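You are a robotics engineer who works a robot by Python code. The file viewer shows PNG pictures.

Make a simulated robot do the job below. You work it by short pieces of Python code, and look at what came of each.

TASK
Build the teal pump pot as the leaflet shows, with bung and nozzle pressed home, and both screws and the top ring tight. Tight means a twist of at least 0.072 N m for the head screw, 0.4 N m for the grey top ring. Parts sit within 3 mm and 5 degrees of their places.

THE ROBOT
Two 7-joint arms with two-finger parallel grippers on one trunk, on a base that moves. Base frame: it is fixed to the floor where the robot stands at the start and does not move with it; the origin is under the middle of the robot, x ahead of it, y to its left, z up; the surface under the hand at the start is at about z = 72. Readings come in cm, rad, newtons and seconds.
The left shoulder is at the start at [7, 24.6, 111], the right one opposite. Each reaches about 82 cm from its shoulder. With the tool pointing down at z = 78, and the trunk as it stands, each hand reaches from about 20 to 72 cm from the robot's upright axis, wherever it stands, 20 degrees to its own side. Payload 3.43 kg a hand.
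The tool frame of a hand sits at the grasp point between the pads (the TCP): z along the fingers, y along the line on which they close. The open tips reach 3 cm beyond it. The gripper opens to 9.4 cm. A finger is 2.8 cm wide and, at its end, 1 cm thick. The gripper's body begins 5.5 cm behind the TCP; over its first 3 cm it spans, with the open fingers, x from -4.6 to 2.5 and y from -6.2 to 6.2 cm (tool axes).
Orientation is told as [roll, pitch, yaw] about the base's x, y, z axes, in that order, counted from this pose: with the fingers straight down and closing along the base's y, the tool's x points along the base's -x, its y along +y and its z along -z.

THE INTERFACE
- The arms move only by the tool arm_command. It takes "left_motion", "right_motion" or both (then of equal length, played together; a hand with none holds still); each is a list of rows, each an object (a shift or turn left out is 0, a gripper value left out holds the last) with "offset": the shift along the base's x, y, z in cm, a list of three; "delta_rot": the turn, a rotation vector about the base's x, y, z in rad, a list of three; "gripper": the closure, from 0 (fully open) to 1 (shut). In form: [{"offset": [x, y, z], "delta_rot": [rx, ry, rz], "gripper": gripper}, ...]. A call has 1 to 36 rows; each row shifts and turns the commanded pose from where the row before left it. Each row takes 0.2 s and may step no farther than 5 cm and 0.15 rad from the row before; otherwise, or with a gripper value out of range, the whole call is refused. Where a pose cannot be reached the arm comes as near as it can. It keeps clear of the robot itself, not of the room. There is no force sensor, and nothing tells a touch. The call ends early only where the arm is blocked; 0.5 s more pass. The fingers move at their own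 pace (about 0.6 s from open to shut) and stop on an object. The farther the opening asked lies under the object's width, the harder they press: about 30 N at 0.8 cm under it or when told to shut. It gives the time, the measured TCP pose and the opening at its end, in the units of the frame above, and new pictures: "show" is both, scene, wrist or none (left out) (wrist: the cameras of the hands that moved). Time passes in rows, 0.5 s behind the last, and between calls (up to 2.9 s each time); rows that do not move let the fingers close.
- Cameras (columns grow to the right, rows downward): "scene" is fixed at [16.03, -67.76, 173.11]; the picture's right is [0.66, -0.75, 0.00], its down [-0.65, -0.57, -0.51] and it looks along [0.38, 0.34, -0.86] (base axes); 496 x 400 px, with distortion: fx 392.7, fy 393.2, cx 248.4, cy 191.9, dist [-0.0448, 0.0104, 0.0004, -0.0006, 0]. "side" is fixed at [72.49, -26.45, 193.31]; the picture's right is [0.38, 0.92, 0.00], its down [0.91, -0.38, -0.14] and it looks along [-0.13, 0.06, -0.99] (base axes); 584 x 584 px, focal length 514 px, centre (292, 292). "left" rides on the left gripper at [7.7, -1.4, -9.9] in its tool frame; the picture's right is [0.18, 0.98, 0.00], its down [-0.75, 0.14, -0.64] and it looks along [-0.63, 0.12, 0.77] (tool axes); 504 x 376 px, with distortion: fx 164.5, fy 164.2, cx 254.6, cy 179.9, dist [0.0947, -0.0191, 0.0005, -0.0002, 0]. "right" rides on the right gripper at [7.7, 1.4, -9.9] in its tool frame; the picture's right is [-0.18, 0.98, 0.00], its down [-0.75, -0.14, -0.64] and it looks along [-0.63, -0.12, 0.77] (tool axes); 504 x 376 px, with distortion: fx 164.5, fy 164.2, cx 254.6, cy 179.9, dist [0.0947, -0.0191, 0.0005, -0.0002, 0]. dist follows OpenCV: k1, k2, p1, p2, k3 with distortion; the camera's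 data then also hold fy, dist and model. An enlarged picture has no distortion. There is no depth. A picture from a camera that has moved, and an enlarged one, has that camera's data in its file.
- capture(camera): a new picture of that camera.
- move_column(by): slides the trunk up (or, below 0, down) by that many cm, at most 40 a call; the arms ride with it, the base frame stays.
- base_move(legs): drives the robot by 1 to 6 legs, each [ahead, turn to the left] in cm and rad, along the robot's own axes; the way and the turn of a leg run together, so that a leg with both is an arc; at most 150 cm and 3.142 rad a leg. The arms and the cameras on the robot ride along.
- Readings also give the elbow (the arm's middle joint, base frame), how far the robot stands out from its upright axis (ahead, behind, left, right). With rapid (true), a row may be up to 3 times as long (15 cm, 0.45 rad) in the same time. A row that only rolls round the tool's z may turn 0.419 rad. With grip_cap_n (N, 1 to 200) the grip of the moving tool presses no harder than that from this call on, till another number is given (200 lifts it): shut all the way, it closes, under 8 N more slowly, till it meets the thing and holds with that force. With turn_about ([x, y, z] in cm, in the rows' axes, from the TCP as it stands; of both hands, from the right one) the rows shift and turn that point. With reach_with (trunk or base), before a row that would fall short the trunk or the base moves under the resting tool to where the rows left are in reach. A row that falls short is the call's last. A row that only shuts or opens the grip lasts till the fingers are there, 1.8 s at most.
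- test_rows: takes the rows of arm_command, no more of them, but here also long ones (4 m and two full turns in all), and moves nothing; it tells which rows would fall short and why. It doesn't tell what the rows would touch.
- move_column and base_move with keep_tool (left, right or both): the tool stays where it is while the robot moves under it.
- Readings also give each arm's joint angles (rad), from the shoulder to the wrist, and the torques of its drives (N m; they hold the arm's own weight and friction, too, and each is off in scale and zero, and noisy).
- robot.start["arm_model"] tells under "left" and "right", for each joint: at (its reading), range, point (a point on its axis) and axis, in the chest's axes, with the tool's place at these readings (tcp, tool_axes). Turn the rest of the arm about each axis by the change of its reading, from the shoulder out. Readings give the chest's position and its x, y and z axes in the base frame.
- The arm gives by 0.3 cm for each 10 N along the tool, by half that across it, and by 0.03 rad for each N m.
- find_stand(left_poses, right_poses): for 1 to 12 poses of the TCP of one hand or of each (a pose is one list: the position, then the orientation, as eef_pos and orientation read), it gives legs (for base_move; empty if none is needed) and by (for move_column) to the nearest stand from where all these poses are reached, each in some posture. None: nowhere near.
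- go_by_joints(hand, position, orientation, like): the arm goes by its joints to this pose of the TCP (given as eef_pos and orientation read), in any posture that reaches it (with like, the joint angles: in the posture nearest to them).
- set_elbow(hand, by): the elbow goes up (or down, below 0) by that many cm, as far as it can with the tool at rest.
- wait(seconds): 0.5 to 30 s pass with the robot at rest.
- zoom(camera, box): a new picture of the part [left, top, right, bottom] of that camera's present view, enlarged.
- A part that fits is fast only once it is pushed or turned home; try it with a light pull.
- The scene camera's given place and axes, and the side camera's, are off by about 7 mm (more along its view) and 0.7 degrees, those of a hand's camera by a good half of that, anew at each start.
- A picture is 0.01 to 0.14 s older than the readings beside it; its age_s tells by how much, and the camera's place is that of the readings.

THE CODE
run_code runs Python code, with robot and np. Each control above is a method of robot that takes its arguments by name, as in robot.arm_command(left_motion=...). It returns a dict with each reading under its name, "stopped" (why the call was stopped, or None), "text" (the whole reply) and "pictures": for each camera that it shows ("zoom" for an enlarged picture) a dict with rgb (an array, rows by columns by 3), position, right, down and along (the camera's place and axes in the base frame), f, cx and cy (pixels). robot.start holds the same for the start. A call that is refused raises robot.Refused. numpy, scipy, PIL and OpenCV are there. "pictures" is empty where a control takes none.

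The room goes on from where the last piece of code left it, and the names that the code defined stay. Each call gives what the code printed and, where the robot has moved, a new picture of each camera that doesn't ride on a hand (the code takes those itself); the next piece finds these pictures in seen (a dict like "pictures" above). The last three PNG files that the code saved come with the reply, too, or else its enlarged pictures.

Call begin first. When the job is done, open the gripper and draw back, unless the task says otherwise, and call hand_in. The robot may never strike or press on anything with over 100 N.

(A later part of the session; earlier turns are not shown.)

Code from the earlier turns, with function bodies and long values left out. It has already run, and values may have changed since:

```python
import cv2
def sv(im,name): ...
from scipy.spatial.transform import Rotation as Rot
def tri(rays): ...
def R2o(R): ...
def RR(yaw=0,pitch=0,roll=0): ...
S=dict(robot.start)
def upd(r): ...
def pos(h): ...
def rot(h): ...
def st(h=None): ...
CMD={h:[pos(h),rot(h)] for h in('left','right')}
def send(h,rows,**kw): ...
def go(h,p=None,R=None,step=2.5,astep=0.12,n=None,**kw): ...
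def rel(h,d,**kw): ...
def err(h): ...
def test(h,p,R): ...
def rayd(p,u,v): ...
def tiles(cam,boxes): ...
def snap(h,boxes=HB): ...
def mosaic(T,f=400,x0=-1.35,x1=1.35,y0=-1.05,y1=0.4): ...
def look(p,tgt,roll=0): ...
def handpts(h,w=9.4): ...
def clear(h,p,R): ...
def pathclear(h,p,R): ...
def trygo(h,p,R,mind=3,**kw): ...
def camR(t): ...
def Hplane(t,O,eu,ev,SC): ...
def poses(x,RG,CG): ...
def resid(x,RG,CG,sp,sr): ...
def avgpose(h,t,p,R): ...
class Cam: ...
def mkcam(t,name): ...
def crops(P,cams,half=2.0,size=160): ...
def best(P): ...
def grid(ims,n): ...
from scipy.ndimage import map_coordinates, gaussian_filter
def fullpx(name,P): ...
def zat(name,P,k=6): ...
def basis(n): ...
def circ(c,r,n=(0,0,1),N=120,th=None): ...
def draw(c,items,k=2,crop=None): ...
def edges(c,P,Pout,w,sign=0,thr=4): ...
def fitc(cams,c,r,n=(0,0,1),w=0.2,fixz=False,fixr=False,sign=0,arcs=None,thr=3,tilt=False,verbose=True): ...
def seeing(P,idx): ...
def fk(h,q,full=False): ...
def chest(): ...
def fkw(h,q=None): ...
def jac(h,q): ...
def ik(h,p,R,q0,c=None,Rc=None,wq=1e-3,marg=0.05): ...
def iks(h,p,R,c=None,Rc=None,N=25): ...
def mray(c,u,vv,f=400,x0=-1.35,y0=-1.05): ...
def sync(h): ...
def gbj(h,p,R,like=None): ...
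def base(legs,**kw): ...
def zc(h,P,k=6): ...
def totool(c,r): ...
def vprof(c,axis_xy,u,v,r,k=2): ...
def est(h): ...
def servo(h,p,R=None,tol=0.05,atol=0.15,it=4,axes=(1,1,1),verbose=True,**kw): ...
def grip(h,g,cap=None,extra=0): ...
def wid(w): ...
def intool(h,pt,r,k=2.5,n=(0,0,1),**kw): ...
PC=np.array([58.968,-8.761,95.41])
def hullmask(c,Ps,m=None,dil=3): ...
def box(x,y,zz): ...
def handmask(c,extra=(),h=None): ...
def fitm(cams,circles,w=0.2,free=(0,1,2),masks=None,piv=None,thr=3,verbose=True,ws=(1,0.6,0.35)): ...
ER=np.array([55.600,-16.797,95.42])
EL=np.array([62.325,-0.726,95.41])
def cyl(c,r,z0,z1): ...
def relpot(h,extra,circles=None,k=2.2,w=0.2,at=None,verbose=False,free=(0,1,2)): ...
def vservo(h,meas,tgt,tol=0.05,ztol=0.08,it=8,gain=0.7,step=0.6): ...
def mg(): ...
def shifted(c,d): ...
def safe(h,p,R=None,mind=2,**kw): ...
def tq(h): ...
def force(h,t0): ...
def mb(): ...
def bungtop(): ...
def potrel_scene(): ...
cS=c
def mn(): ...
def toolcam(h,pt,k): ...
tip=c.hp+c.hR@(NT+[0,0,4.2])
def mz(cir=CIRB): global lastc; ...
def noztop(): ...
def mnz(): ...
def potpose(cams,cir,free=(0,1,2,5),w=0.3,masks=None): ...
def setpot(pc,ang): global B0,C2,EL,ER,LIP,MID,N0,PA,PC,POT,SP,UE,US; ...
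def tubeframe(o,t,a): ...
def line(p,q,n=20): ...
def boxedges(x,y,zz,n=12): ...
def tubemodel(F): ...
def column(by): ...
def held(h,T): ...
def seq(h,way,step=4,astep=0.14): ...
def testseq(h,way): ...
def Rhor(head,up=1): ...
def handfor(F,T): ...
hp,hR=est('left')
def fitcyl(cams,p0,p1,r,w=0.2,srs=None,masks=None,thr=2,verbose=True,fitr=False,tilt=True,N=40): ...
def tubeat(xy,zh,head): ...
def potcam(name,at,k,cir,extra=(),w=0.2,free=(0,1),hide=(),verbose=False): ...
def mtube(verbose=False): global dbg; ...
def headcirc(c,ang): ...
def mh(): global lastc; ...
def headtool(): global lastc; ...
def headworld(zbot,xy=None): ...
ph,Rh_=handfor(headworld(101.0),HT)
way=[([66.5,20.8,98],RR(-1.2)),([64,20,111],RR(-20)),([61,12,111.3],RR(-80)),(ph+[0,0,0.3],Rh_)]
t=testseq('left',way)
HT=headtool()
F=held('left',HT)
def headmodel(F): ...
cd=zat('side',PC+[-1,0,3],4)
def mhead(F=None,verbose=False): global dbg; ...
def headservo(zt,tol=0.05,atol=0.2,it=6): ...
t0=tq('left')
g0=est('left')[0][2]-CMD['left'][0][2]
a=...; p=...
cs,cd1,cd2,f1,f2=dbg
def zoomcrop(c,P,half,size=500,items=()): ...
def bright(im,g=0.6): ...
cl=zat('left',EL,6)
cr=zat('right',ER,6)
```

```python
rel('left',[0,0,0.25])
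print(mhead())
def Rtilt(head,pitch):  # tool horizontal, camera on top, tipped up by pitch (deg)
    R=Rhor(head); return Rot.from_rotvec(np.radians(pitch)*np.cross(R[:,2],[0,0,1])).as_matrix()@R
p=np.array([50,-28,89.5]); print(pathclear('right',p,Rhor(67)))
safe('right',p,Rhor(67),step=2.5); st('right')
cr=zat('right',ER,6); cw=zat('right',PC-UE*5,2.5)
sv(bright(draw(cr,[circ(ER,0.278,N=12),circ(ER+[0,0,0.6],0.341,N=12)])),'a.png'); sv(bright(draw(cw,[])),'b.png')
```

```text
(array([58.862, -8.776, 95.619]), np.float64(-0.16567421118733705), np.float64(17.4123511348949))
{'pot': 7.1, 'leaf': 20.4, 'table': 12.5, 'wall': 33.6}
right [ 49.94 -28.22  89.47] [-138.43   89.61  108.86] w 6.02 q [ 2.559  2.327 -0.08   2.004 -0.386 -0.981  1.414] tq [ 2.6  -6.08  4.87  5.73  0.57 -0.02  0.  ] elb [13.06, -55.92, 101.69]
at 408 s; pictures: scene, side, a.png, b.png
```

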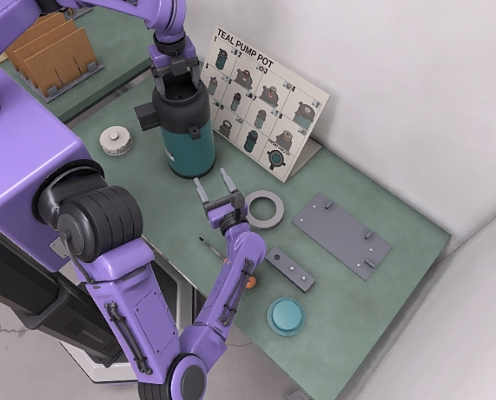

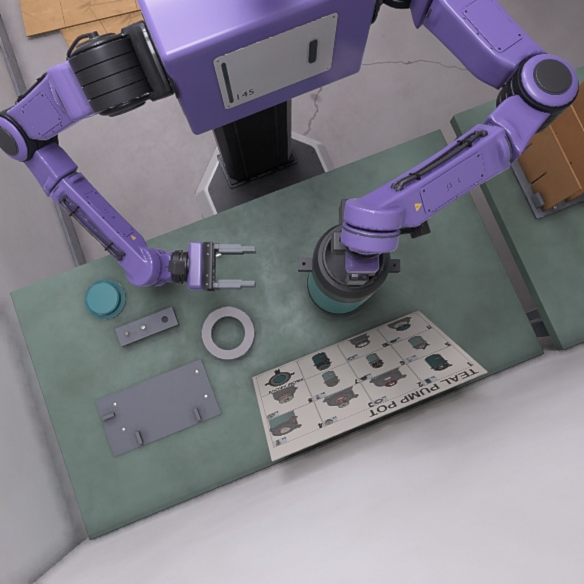

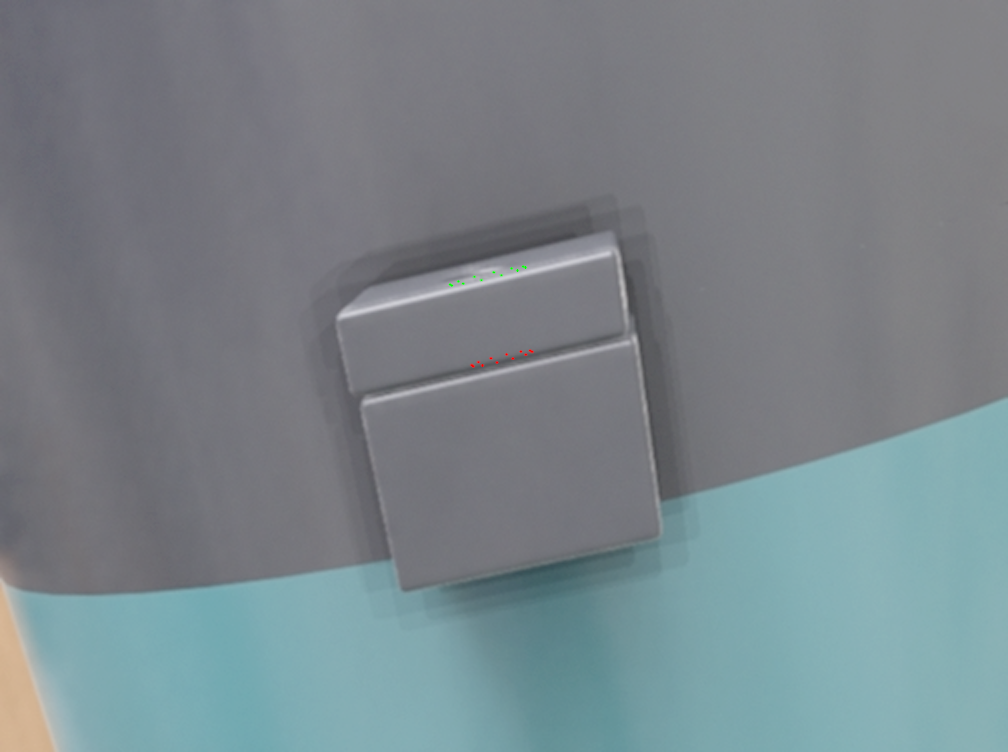

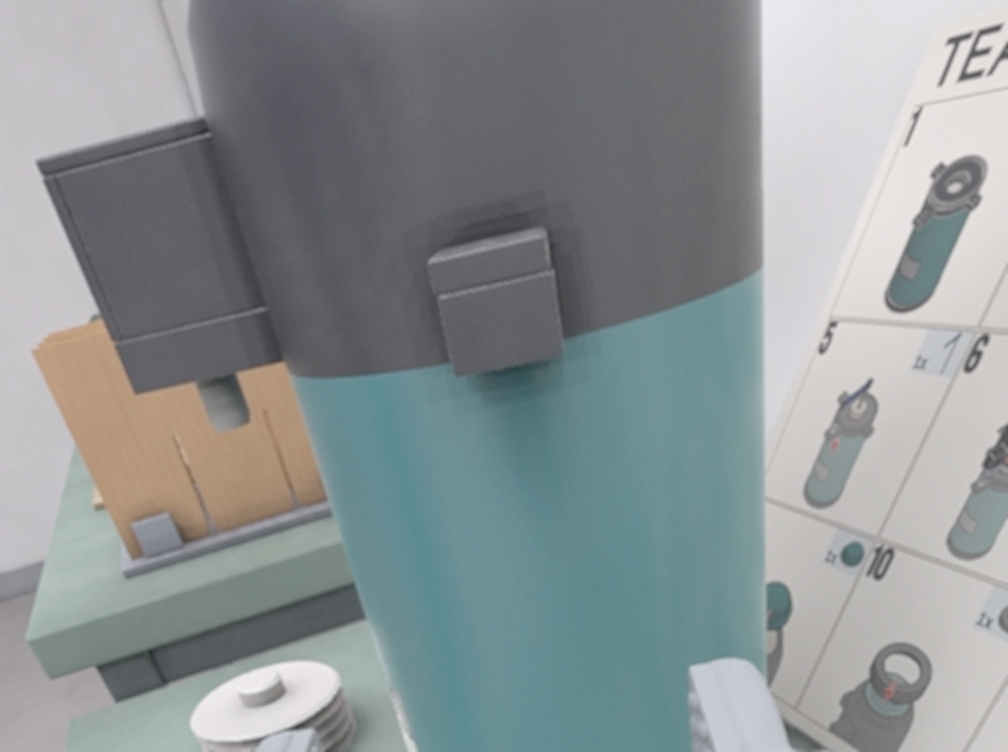

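```python
def earoff():
    p,a,L=mhead(); d=np.r_[p[:2]-PC[:2],0]; return p,a,d+8.7*np.radians(a)*US,d-8.7*np.radians(a)*US
best_=None
for k in range(16):
    p,a,dl,dr=earoff(); ok_=max(np.linalg.norm(dl),np.linalg.norm(dr))
    print(p,'yaw %.2f'%a,'worst %.3f'%ok_,'cmd',CMD['left'][0])
    if ok_<0.028 and p[2]<95.72: break
    e=np.r_[0.6*(PC[:2]-p[:2]),0.05 if p[2]<95.63 and k<5 else (-0.04 if p[2]>95.66 else 0)]
    go('left',CMD['left'][0]+e,Rot.from_rotvec([0,0,-0.6*np.radians(a)]).as_matrix()@CMD['left'][1])
print(ok_)
```

```text
[58.909 -8.746 95.621] yaw -0.18 worst 0.052 cmd [ 58.973  -9.133 104.507]
[58.909 -8.747 95.621] yaw -0.18 worst 0.052 cmd [ 58.987  -9.138 104.557]
[58.975 -8.685 95.599] yaw -0.20 worst 0.090 cmd [ 59.002  -9.142 104.607]
[58.923 -8.752 95.607] yaw 0.29 worst 0.054 cmd [ 58.976  -9.183 104.657]
[58.991 -8.812 95.627] yaw 0.36 worst 0.135 cmd [ 58.982  -9.184 104.707]
[58.955 -8.752 95.697] yaw -0.20 worst 0.052 cmd [ 58.947  -9.149 104.757]
[58.986 -8.744 95.601] yaw -0.12 worst 0.071 cmd [ 58.934  -9.15  104.717]
[58.986 -8.756 95.606] yaw -0.11 worst 0.069 cmd [ 58.901  -9.155 104.717]
[58.986 -8.756 95.608] yaw -0.11 worst 0.069 cmd [ 58.869  -9.154 104.717]
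[59.007 -8.776 95.662] yaw 0.34 worst 0.129 cmd [ 58.838  -9.153 104.717]
[58.888 -8.783 95.626] yaw -0.17 worst 0.070 cmd [ 58.793  -9.139 104.677]
[58.888 -8.783 95.624] yaw -0.16 worst 0.070 cmd [ 58.82   -9.122 104.677]
[58.9   -8.782 95.605] yaw 0.36 worst 0.083 cmd [ 58.846  -9.104 104.677]
[58.906 -8.659 95.611] yaw -0.21 worst 0.120 cmd [ 58.866  -9.087 104.677]
[58.907 -8.81  95.625] yaw -0.18 worst 0.068 cmd [ 58.882  -9.143 104.677]
[58.986 -8.732 95.601] yaw 0.40 worst 0.109 cmd [ 58.897  -9.11  104.677]
0.10892601217594527
at 429 s; pictures: scene, side, 1206_zoom.png, 1207_zoom.png, 1208_zoom.png
```

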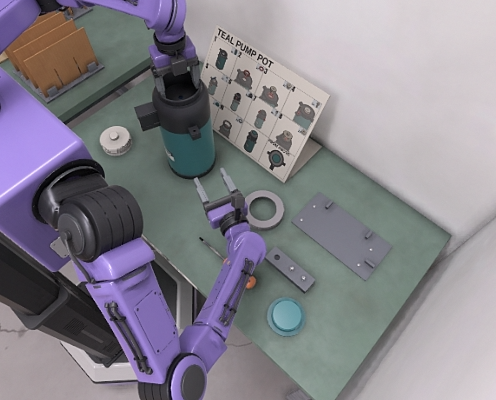

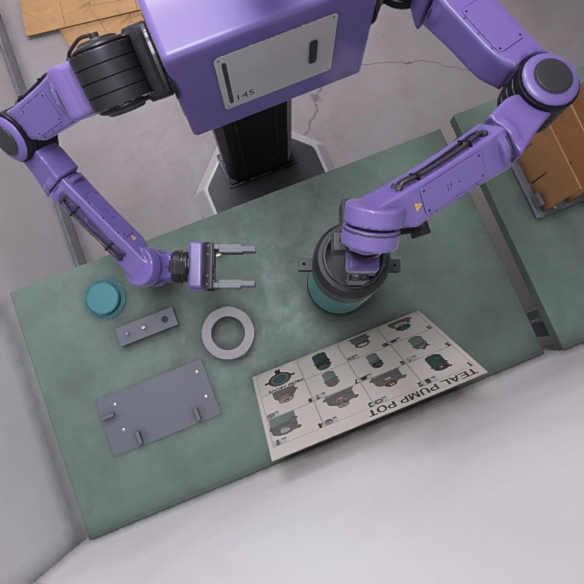

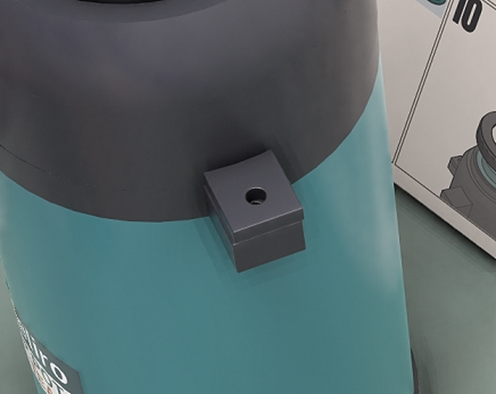

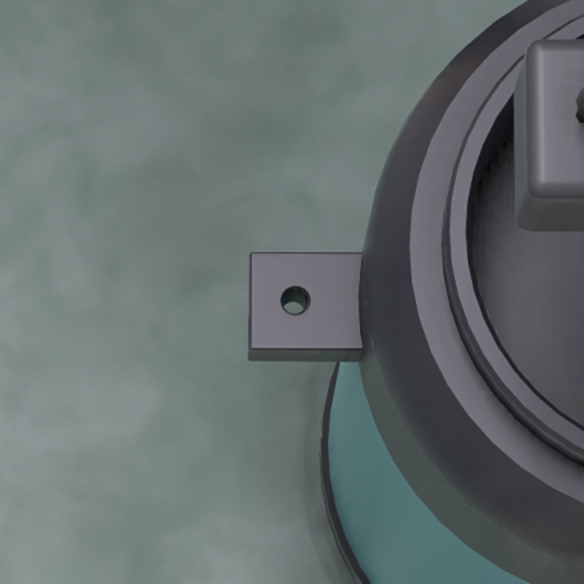

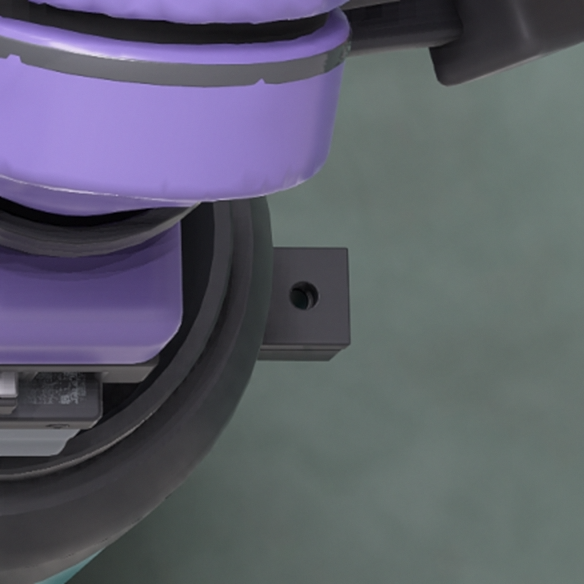

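```python
for k in range(40):
    p,a,dl,dr=earoff(); ok_=max(np.linalg.norm(dl),np.linalg.norm(dr))
    print(p,'yaw %.2f'%a,'worst %.3f'%ok_)
    if ok_<0.04 and p[2]<95.68: break
    e=np.r_[0.45*(PC[:2]-p[:2]),(-0.04 if p[2]>95.66 else 0)]
    go('left',CMD['left'][0]+e,Rot.from_rotvec([0,0,-0.45*np.radians(a)]).as_matrix()@CMD['left'][1])
print(ok_,dl,dr)
cl=zat('left',EL,6); cr=zat('right',ER,6); cs,cd1,cd2,f1,f2=dbg
sv(bright(grid([zoomcrop(c,P+[0,0,0.3],1.8) for c,P in[(cd1,EL),(cd2,ER),(cl,EL),(cr,ER)]],2),0.8),'a.png')
```

```text
[58.924 -8.761 95.628] yaw -0.20 worst 0.036
0.036342115905717134 [ 0.019 -0.02   0.   ] [-0.036  0.004  0.   ]
at 431 s; pictures: a.png
```

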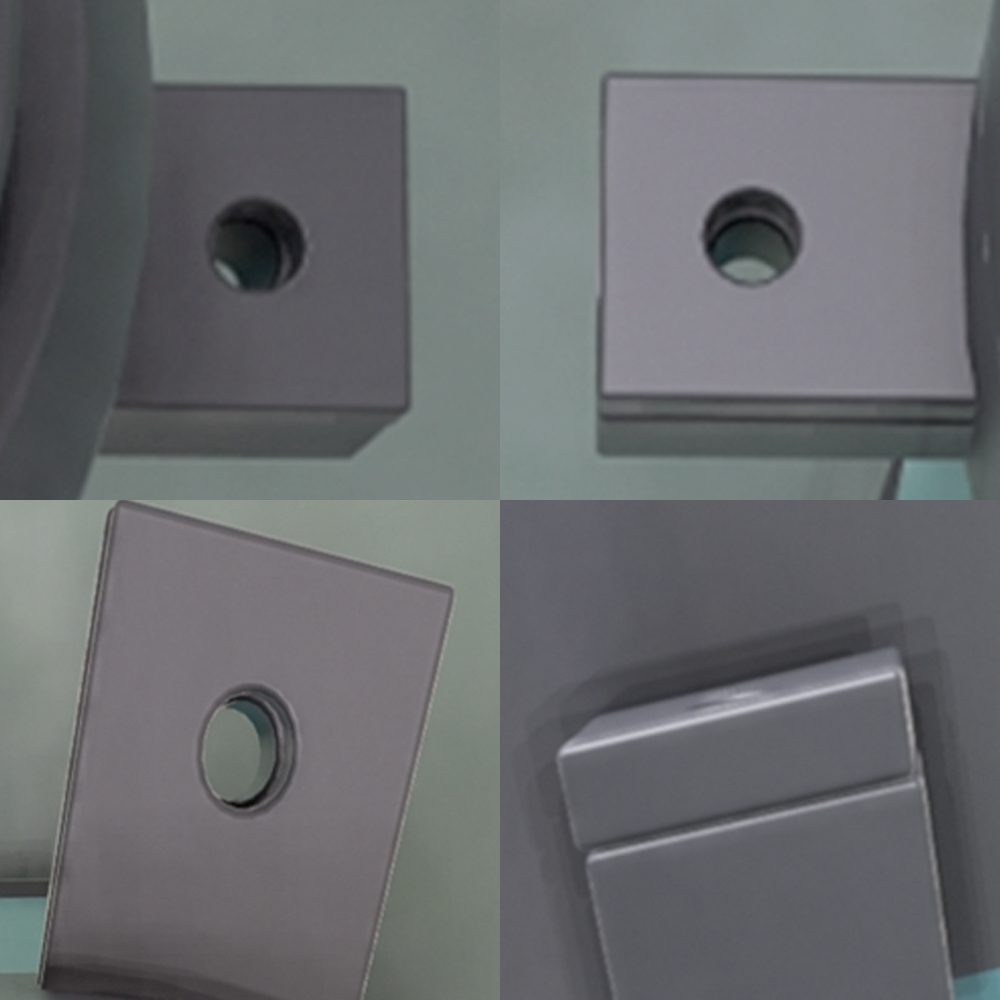

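```python
grip('left',wid(6.3)); Fh=held('left',HT); print(mhead(Fh))
rel('left',[0,0,4],step=0.8)
print(mhead(Fh))
cl=zat('left',EL,6); cr=zat('right',ER,6); cs,cd1,cd2,f1,f2=dbg
fa=fitc([cl],EL+[0,0,0.6],0.341,w=0.1,fixz=True); fb=fitc([cl],np.r_[fa[:2],EL[2]],0.278,w=0.05,fixz=True,fixr=True); print(fa[:2]-fb[:2])
sv(bright(grid([zoomcrop(c,P+[0,0,0.3],1.0,items=[circ(np.r_[f[:2],96.02],0.341,N=16),circ(P,0.278,N=16)] if c is not cl else [circ(fa[:3],fa[3],N=16),circ(fb[:3],fb[3],N=16)]) for c,P,f in[(cd1,EL,f1),(cd2,ER,f2),(cl,EL,f1),(cs,ER,f2)]],2),0.8),'a.png')
```

```text
(array([58.924, -8.762, 95.629]), np.float64(-0.19665722978422195), np.float64(17.40660655156202))
(array([58.924, -8.762, 95.628]), np.float64(-0.19568772688711533), np.float64(17.406853162165987))
circle [62.396 -0.783 96.009] r 0.358  n [117] med px 0.09
circle [62.381 -0.767 95.409] r 0.278  n [88] med px 0.25
[ 0.015 -0.017]
at 436 s; pictures: scene, side, a.png
```

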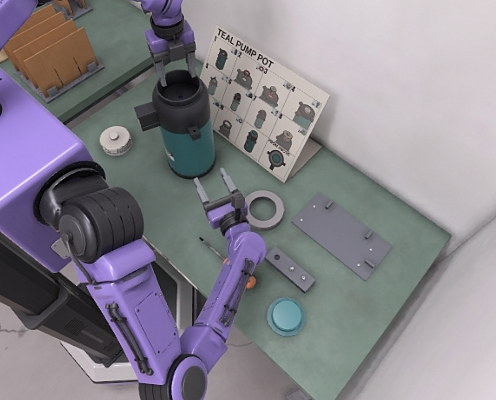

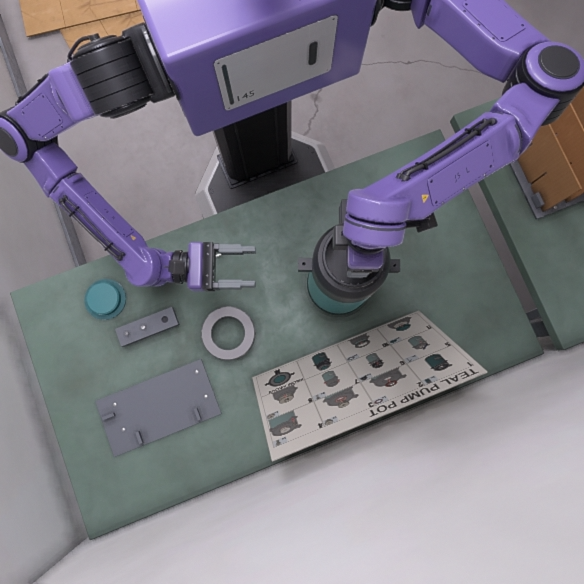

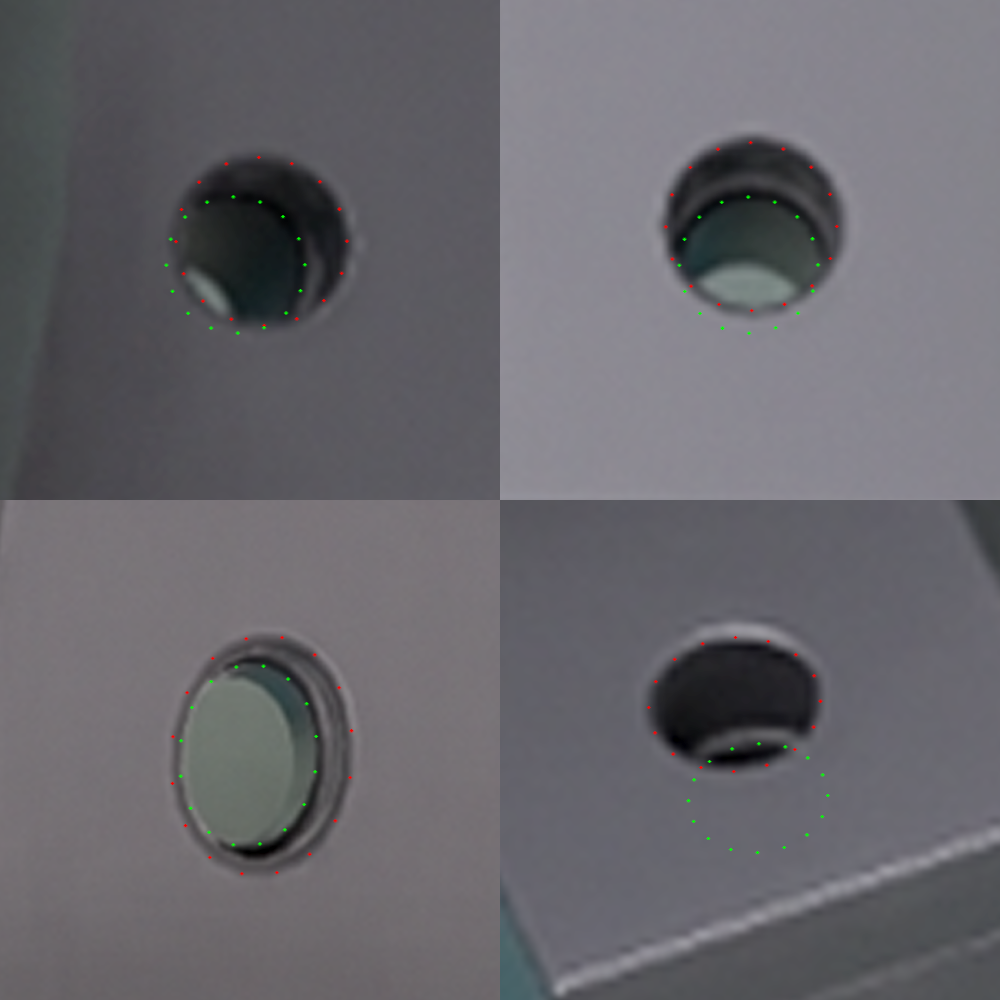

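```python
POTH=104.1
HTOP=np.array([58.924,-8.762,104.0])
go('left',[60,6,114],RR(-113),step=2.5)
safe('left',[54,16,110],RR(-113),step=3)
S1=np.array([51.123,-54.42,75.0]); S2=np.array([51.065,-58.42,75.0])
way=[([50,-36,96],Rhor(67)),([53,-48,98],RR(-100)),([53,-50,94],RR(0)),([51,-53,86],RR(67))]
t=testseq('right',way); print(t); assert 'every row' in t
send('right',seq('right',way,3,0.14)); grip('right',wid(3.0))
go('right',[51.1,-54.4,81],RR(67),step=2); st('right')
c=zat('right',S1,8); cA=c
fs1=fitc([cS,cA],S1,0.36,w=0.15); 
sv(draw(c,[circ(fs1[:3],fs1[3],N=16)]),'a.png'); sv(draw(cS,[circ(fs1[:3],fs1[3],N=16),circ(fs1[:3]-[0,0,0.2],0.47,N=16),circ(fs1[:3]-[0,0,0.4],0.47,N=16),circ(fs1[:3]-[0,0,1.4],0.25,N=16)]),'b.png')
```

```text
every row is in reach
right [ 51.27 -54.57  80.7 ] [ 0.06  0.   66.63] w 3.02 q [ 1.644  1.541  0.887  1.909 -1.477 -1.173 -0.405] tq [ 6.49 -1.31  6.66  0.95 -0.06  0.08  0.  ] elb [25.01, -63.32, 118.27]
circle [ 51.063 -54.375  75.136] r 0.318  n [118, 100] med px 0.71
at 450 s; pictures: scene, side, a.png, b.png
```

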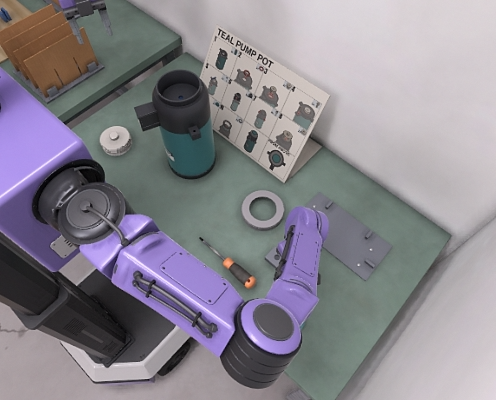

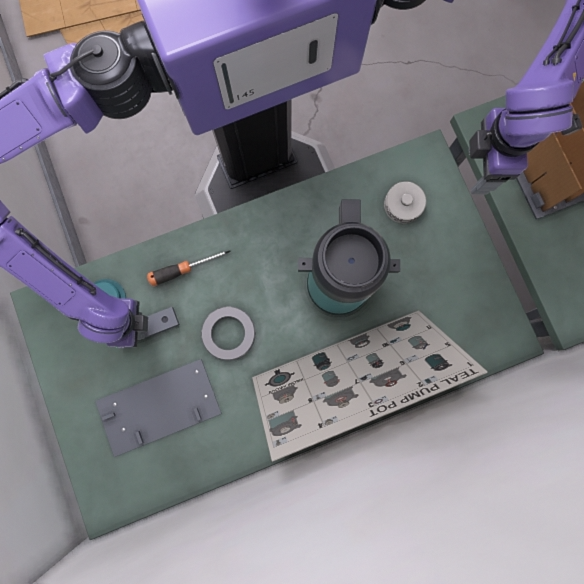

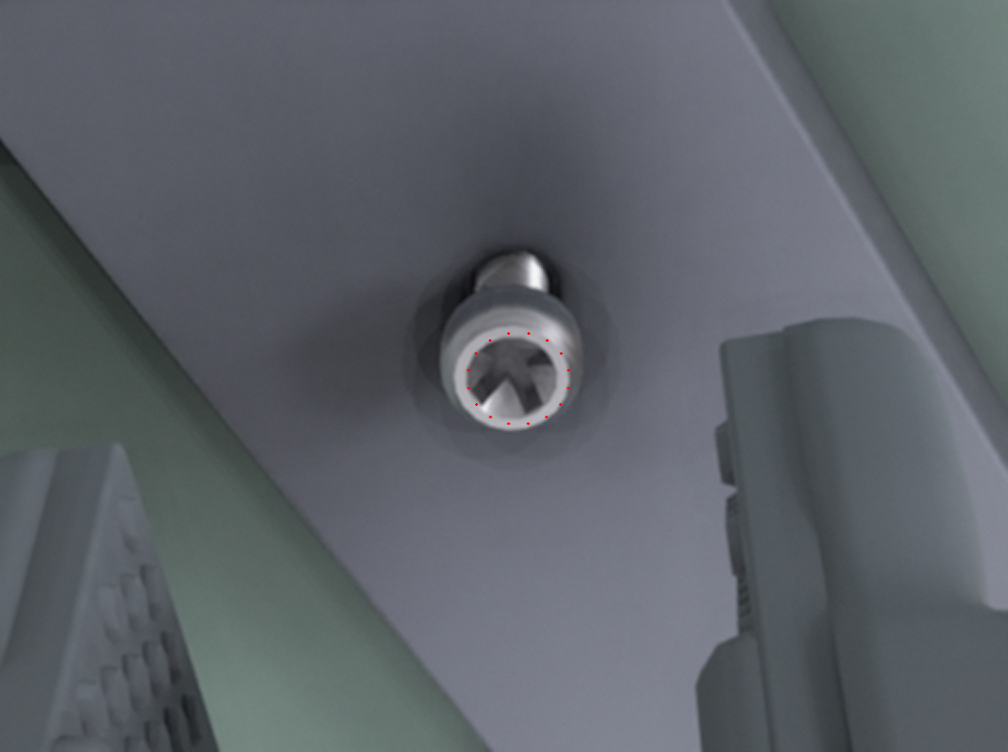

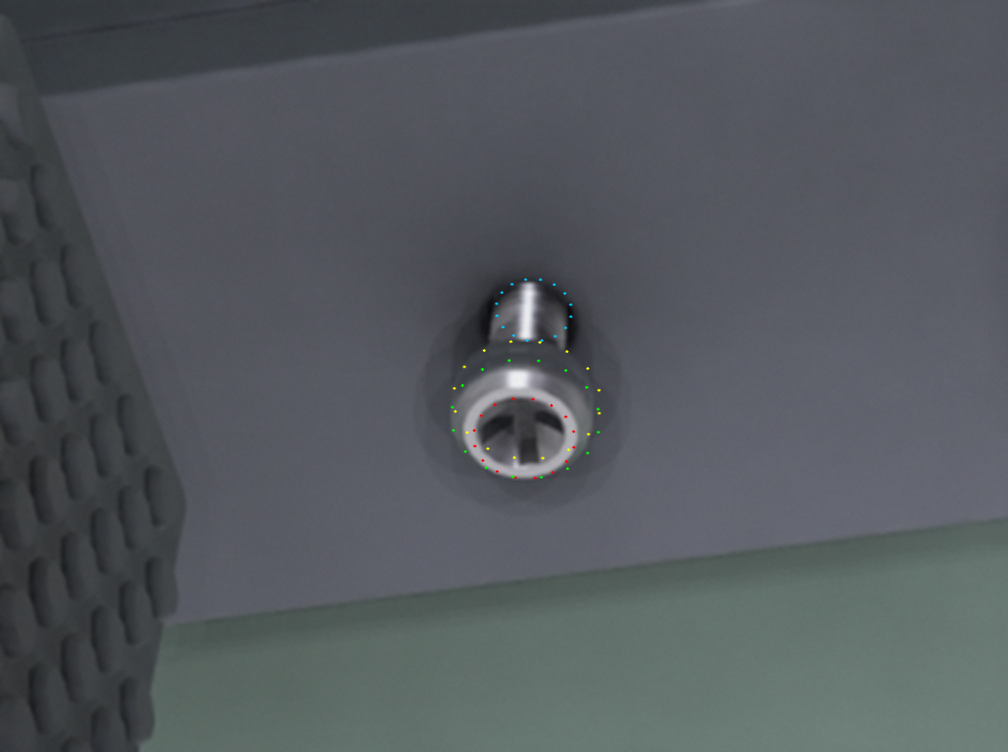

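```python
def brightcirc(c,P,r0=0.285,r1=0.36,w=0.12,free=(0,1),mask=None):
    # locate the bright top ring of a screw: coarse search, then edge fit
    g=gaussian_filter(c.rgb.astype(float).mean(2),0.7); bestv=-1e9
    for dx in np.arange(-0.4,0.41,0.025):
        for dy in np.arange(-0.4,0.41,0.025):
            Q=np.array(P)+[dx,dy,0]; v=[]
            for r in((r0+r1)/2,r0-0.05,r1+0.05):
                U=c.proj(circ(Q,r,N=32)); v.append(map_coordinates(g,[U[:,1],U[:,0]],order=1,mode='nearest'))
            s=np.percentile(v[0]-0.5*(v[1]+v[2]),30)
            if s>bestv: bestv=s;bq=Q
    x,PP=fitm([c],[(bq,r0),(bq,r1)],w=0.035,free=free,verbose=False,masks=[mask],ws=(1,0.7))
    return bq+x[:3],PP
def mscrew(Sx):
    c=zat('right',Sx,7); q,PP=brightcirc(c,Sx); global lastc; lastc=(c,PP); return q,c
S1=np.array([51.09,-54.40,75.08])
q,c=mscrew(S1); print(q,c.hp)
qS,_=brightcirc(cS,S1); print(qS); print(tri([(c.C,(q-c.C)/np.linalg.norm(q-c.C)),(cS.C,(qS-cS.C)/np.linalg.norm(qS-cS.C))]))
sv(draw(*lastc),'a.png')
grip('right',wid(2.2))
def ms1():
    q,c=mscrew(S1); return c.hp+c.hR@[-0.35,0,2.55]-q+S1
go('right',CMD['right'][0]+np.r_[S1[:2]-ms1()[:2],-2.2],step=0.8)
vservo('right',ms1,S1,tol=0.07,ztol=0.06,it=7)
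sv(draw(*lastc),'b.png')
```

```text
[ 51.112 -54.373  75.08 ] [ 51.301 -54.505  80.704]
[ 51.056 -54.398  75.08 ]
(array([ 51.09 , -54.389,  75.073]), [0.027, 0.027])
  vs 0 [ 50.95  -54.312  76.225] e [ 0.14  -0.088 -1.145] cmd [ 50.768 -54.584  78.8  ]
  vs 1 [ 51.087 -54.306  75.272] e [ 0.003 -0.094 -0.192] cmd [ 50.866 -54.646  77.999]
  vs 2 [ 50.984 -54.394  75.291] e [ 0.106 -0.006 -0.211] cmd [ 50.868 -54.711  77.865]
  vs 3 [ 50.953 -54.471  75.217] e [ 0.137  0.071 -0.137] cmd [ 50.942 -54.716  77.717]
  vs 4 [ 51.22  -54.36   75.004] e [-0.13  -0.04   0.076] cmd [ 51.038 -54.666  77.621]
  vs 5 [ 51.064 -54.384  74.986] e [ 0.026 -0.016  0.094] cmd [ 50.948 -54.694  77.674]
  vs 6 [ 51.093 -54.391  74.98 ] e [-0.003 -0.009  0.1  ] cmd [ 50.966 -54.705  77.74 ]
  vs 7 [ 51.085 -54.427  75.091] e [ 0.005  0.027 -0.011] cmd [ 50.964 -54.711  77.81 ]
at 456 s; pictures: scene, side, a.png, b.png
```

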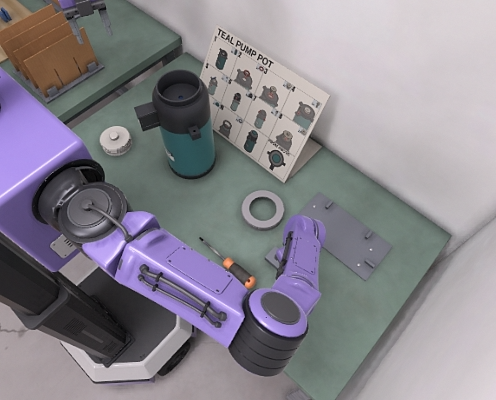

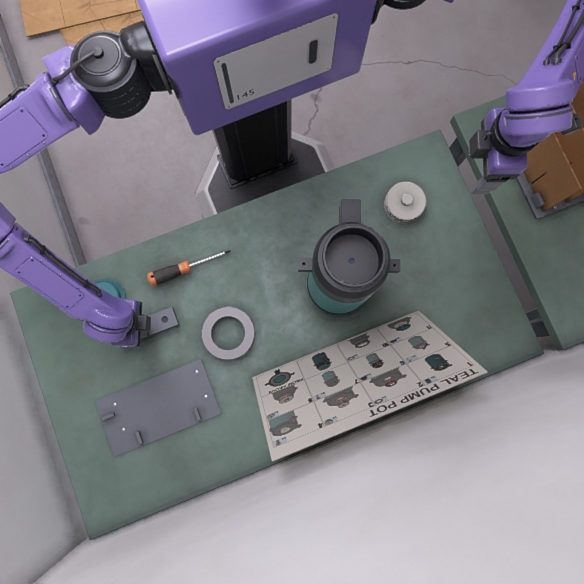

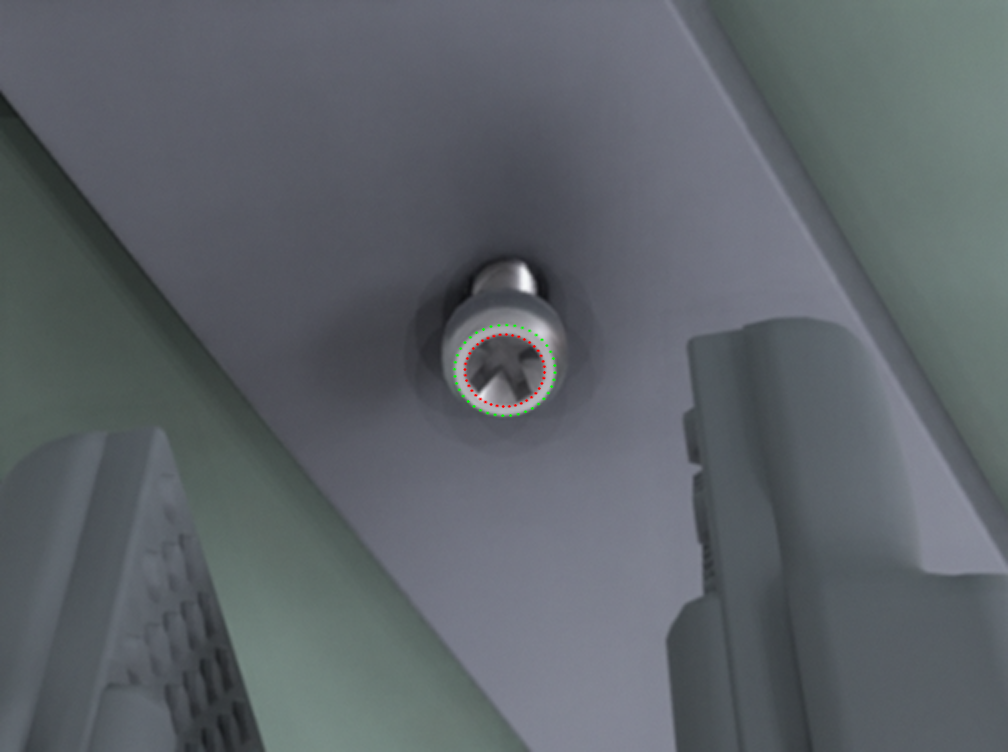

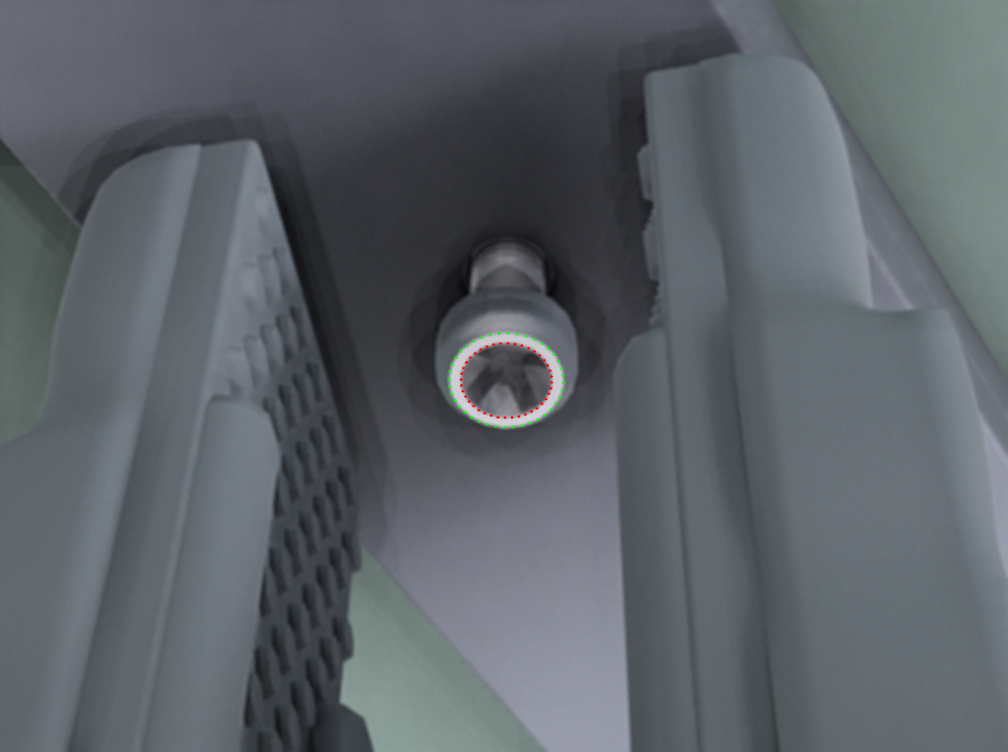

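```python
vservo('right',ms1,S1-[0,0,0.17],tol=0.06,ztol=0.07,it=6)
print(grip('right',1,cap=15))
ct=toolcam('right',[-0.35,0,3.2],8); sv(draw(ct,[]),'a.png')
rel('right',[0,0,1.2],step=0.3); rel('right',[0,0,2],step=0.7); print(S['right_grip_width'])
ct=toolcam('right',[-0.35,0,3.2],8); sv(draw(ct,[circ([-0.35,0,2.38],0.36,N=16),circ([-0.35,0,4.4],0.25,N=16)]),'b.png')
```

```text
vs 0 [ 51.085 -54.427  75.091] e [ 0.005  0.027 -0.181] cmd [ 50.964 -54.711  77.81 ]
  vs 1 [ 51.096 -54.411  75.106] e [-0.006  0.011 -0.196] cmd [ 50.967 -54.692  77.684]
  vs 2 [ 51.091 -54.427  74.932] e [-0.001  0.027 -0.022] cmd [ 50.963 -54.684  77.547]
0.79
0.79
at 460 s; pictures: scene, side, a.png, b.png
```

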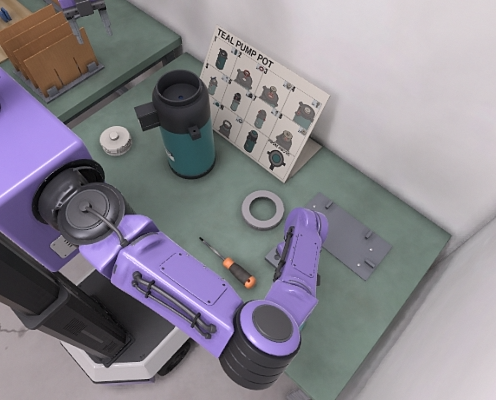

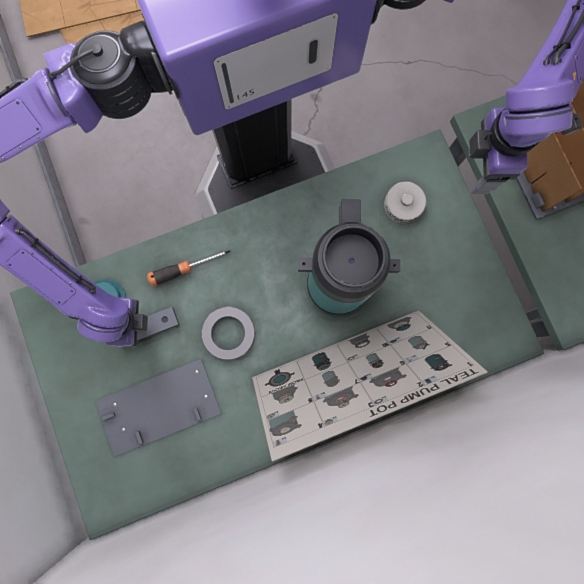

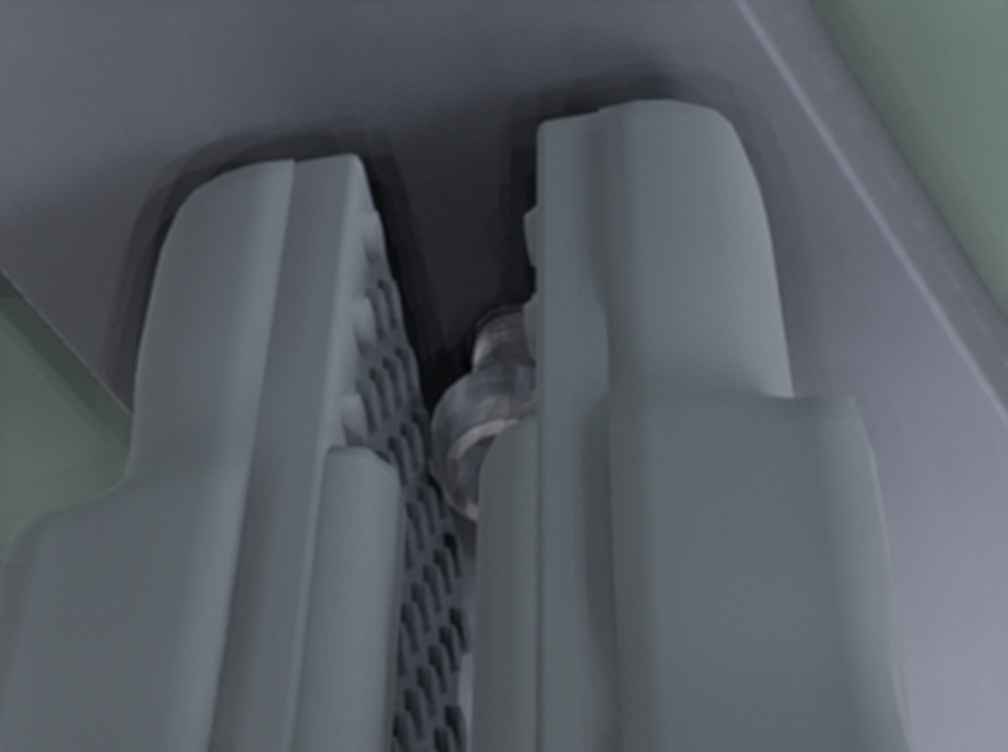

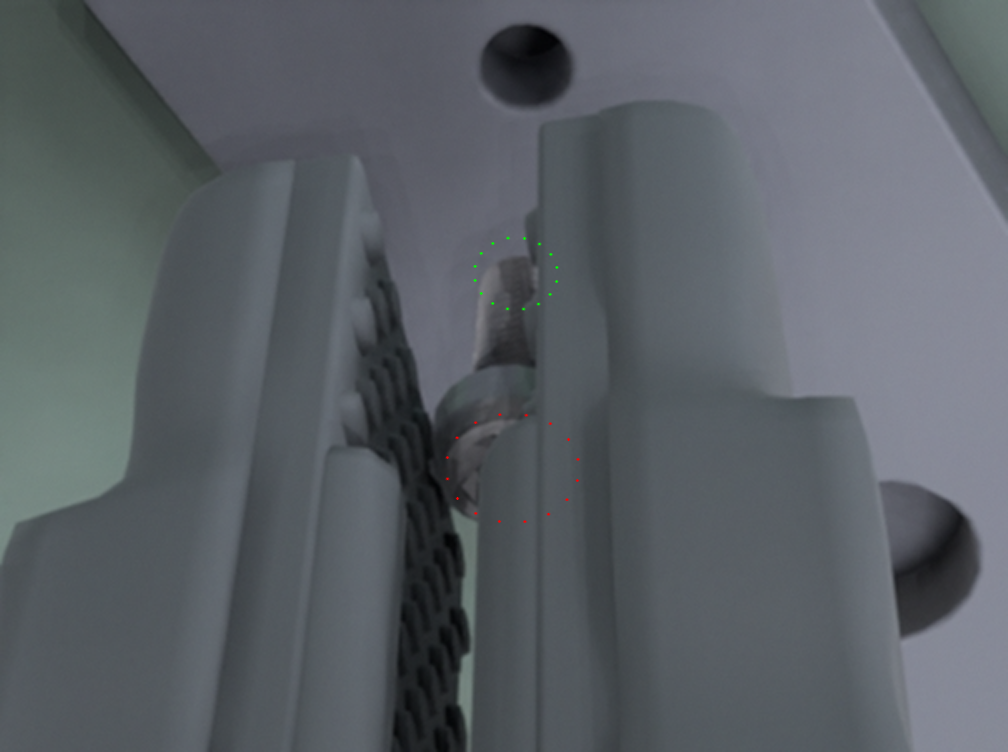

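```python
def clear(h,p,R):
    W=p+handpts(h,S[h+'_grip_width'])@R.T
    d=W-PC; u=d@US; e=d@UE; rr=np.hypot(u,e); zz=W[:,2]
    def bx(u0,u1,e0,e1,z0,z1): return np.sqrt(np.maximum(np.maximum(u0-u,u-u1),0)**2+np.maximum(np.maximum(e0-e,e-e1),0)**2+np.maximum(np.maximum(z0-zz,zz-z1),0)**2).min()
    dp=min(np.hypot(np.maximum(rr-7.15,0),np.maximum(zz-102,0)).min(),np.hypot(np.maximum(rr-6.2,0),np.maximum(zz-POTH,0)).min(),bx(0,11.8,-1.8,1.8,92.3,99.7),bx(-1.1,1.1,-9.85,9.85,93.8,97.3))
    n=np.array([-0.853,0,0.522]); dl=np.maximum((W-np.array([71,0,72]))@n,0); dy=np.maximum(np.maximum(W[:,1]-8,-36.5-W[:,1]),0); dl=np.hypot(np.minimum(np.where(W[:,2]>98.5,np.maximum(dl,W[:,2]-98.5),dl),99),dy).min()
    return dict(pot=dp,leaf=dl,table=W[:,2].min()-72,wall=91-W[:,0].max())
def seqclear(h,way):
    p0,Ra=CMD[h]; o={}
    for p,R in way:
        p=np.array(p,float); rv=Rot.from_matrix(R@Ra.T).as_rotvec()
        for s in np.linspace(0,1,21):
            c=clear(h,p0+(p-p0)*s,Rot.from_rotvec(rv*s).as_matrix()@Ra)
            for k in c:o[k]=round(float(min(o.get(k,99),c[k])),1)
        p0,Ra=p,R
    return o
def run(h,way,mind=1.5,step=3,astep=0.14):
    c=seqclear(h,way); t=testseq(h,way); print(c,t)
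    assert min(c.values())>=mind and 'every row' in t
    send(h,seq(h,way,step,astep))
ERH=ER+[0,0,0.61]; ELH=EL+[0,0,0.61]
YR=PA-90
ST=np.array([-0.35,0,4.25])
run('right',[([52,-40,98],RR(YR)),(ERH-UE*5+[0,0,7],RR(YR))])
grip('left',1,cap=10)
obsR=ER+US*11+[0,0,-5.5]
way=[([46,14,106],RR(-200)),([46,4,97],Rhor(-23)),(obsR+US*5,Rhor(PA-180)),(obsR,Rhor(PA-180))]
print(seqclear('left',way),testseq('left',way))
for m,q,e in iks('left',obsR,Rhor(PA-180))[:6]: print(round(m,2),q,e)
st()
```

```text
{'pot': 3.7, 'leaf': 23.8, 'table': 5.7, 'wall': 30.0} every row is in reach
{'pot': 1.6, 'leaf': 27.8, 'table': 12.9, 'wall': 30.3} left hand would fall short: row 5, 6, 7, 8, 9, 10, 11 (row 5: joint 4 at its end (1 is at the shoulder); short by 3.4 cm and 0.401 rad; another posture of the arm reaches the last pose; with reach_with the robot looks for a place from which the rows are in reach)
0.42 [-0.104  0.554  1.855  2.092 -1.844  1.079  1.329] [19.766 27.389 94.164]
0.42 [ 0.449  0.568  1.344  2.092  2.333 -1.584 -0.983] [32.313 27.723 96.554]
0.42 [ 0.149  0.59   1.622  2.092  2.085 -1.31  -1.137] [25.611 28.235 94.836]
0.42 [ 0.125  0.589  1.644  2.092  2.066 -1.288 -1.147] [25.065 28.206 94.741]
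0.42 [-0.201  0.525  1.944  2.092  1.794 -0.986 -1.259] [17.436 26.718 94.116]
0.41 [ 0.581  0.534  1.223  2.092  2.457 -1.713 -0.894] [35.263 26.937 97.67 ]
left [ 54.15  16.25 110.66] [   0.06   -0.17 -112.64] w 0.02 q [ 1.641  1.26   1.803  2.196 -0.56  -2.258 -0.192] tq [ 8.1  -1.5   7.52 -2.09 -0.12  0.2  -0.01] elb [33.01, 41.34, 121.61]
right [ 53.84 -21.42 102.78] [ 0.06  0.   66.63] w 0.79 q [ 1.951  0.757  1.244  2.161 -0.878 -1.644  0.668] tq [11.85 -0.55  7.53 -2.01 -0.02  0.02 -0.04] elb [43.62, -52.69, 127.69]
at 468 s; pictures: scene, side
```

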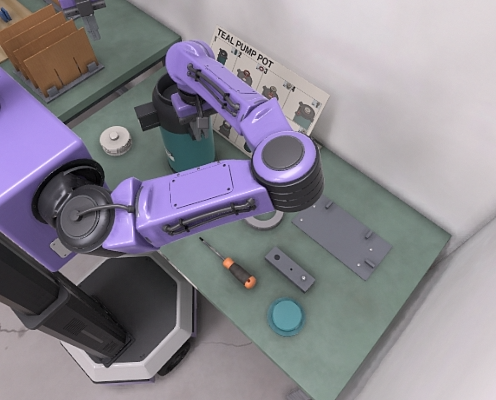

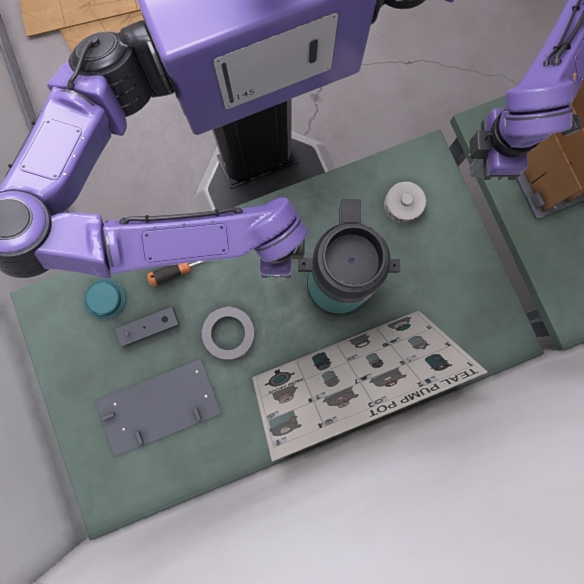

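```python
way=[([48,15,98],RR(-160)),([44,12,88],RR(-200)),([42,6,88],Rhor(-23)),(obsR+US*6,Rhor(PA-180)),(obsR,Rhor(PA-180))]
run('left',way,mind=1.5); st('left')
go('right',ERH+[0,0,1.0]-RR(YR)@ST,RR(YR),step=1.5)
hp,hR=est('right'); tip=hp+hR@ST; print(tip)
def scm(tip,R=None,L=1.42):
    d=np.array([0,0,1.]) if R is None else -R[:,2]
    return [circ(tip,0.2,d,N=12),circ(tip+d*L,0.45,d,N=16),circ(tip+d*(L+0.42),0.36,d,N=16)]
cl=zat('left',ERH+[0,0,1],6); sv(bright(draw(cl,scm(tip,hR)+[circ(ERH,0.341,N=16)]),0.8),'a.png')
cr=zat('right',ERH+[0,0,1],6); sv(bright(draw(cr,scm(tip,hR)+[circ(ERH,0.341,N=16)]),0.8),'b.png')
cs=zat('scene',ERH+[0,0,1],10); sv(bright(draw(cs,scm(tip,hR)+[circ(ERH,0.341,N=16)]),0.8),'c.png')
```

```text
{'pot': 4.0, 'leaf': 26.8, 'table': 11.0, 'wall': 30.3} left hand would fall short: row 5, 6, 7, 8, 9, 10, 11 (row 5: joint 4 at its end (1 is at the shoulder); short by 1.5 cm and 0.367 rad; another posture of the arm reaches the last pose; with reach_with the robot looks for a place from which the rows are in reach)
Traceback (most recent call last):
  File "code78", line 2, in <module>
    run('left',way,mind=1.5); st('left')
    ~~~^^^^^^^^^^^^^^^^^^^^^
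  File "code77", line 19, in run
    assert min(c.values())>=mind and 'every row' in t
           ^^^^^^^^^^^^^^^^^^^^^^^^^^^^^^^^^^^^^^^^^^
AssertionError
at 468 s; pictures: scene, side
```

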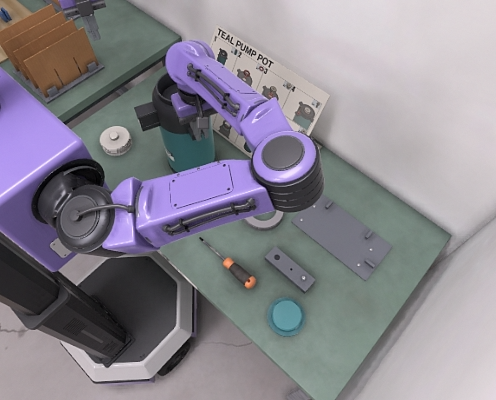

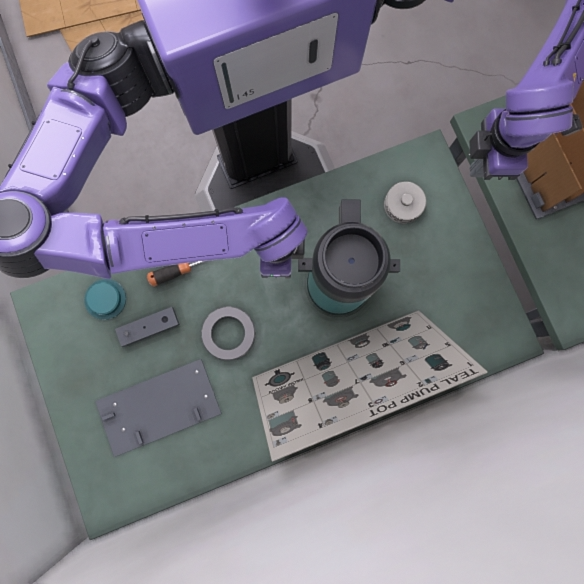

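```python
way=[([58,18,98],RR(-160)),([60,18,88],RR(-200)),([60,16,88],Rhor(-23)),([42,7,88],Rhor(-23)),(obsR+US*6,Rhor(PA-180)),(obsR,Rhor(PA-180))]
run('left',way,mind=1.5); st('left')
go('right',ERH+[0,0,1.0]-RR(YR)@ST,RR(YR),step=1.5)
hp,hR=est('right'); tip=hp+hR@ST; print(tip)
def scm(tip,R=None,L=1.42):
    d=np.array([0,0,1.]) if R is None else -R[:,2]
    return [circ(tip,0.2,d,N=12),circ(tip+d*L,0.45,d,N=16),circ(tip+d*(L+0.42),0.36,d,N=16)]
cl=zat('left',ERH+[0,0,1],6); sv(bright(draw(cl,scm(tip,hR)+[circ(ERH,0.341,N=16)]),0.8),'a.png')
cr=zat('right',ERH+[0,0,1],6); sv(bright(draw(cr,scm(tip,hR)+[circ(ERH,0.341,N=16)]),0.8),'b.png')
cs=zat('scene',ERH+[0,0,1],10); sv(bright(draw(cs,scm(tip,hR)+[circ(ERH,0.341,N=16)]),0.8),'c.png')
```

```text
{'pot': 4.0, 'leaf': 15.3, 'table': 11.0, 'wall': 20.1} left hand would fall short: row 7, 8, 9, 10, 11, 12, 13 (row 7: joint 5 at its end (1 is at the shoulder); short by 0.3 cm and 0.297 rad; another posture of the arm reaches the last pose; with reach_with the robot looks for a place from which the rows are in reach)
Traceback (most recent call last):
  File "code79", line 2, in <module>
    run('left',way,mind=1.5); st('left')
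    ~~~^^^^^^^^^^^^^^^^^^^^^
  File "code77", line 19, in run
    assert min(c.values())>=mind and 'every row' in t
           ^^^^^^^^^^^^^^^^^^^^^^^^^^^^^^^^^^^^^^^^^^
AssertionError
at 468 s; pictures: scene, side
```

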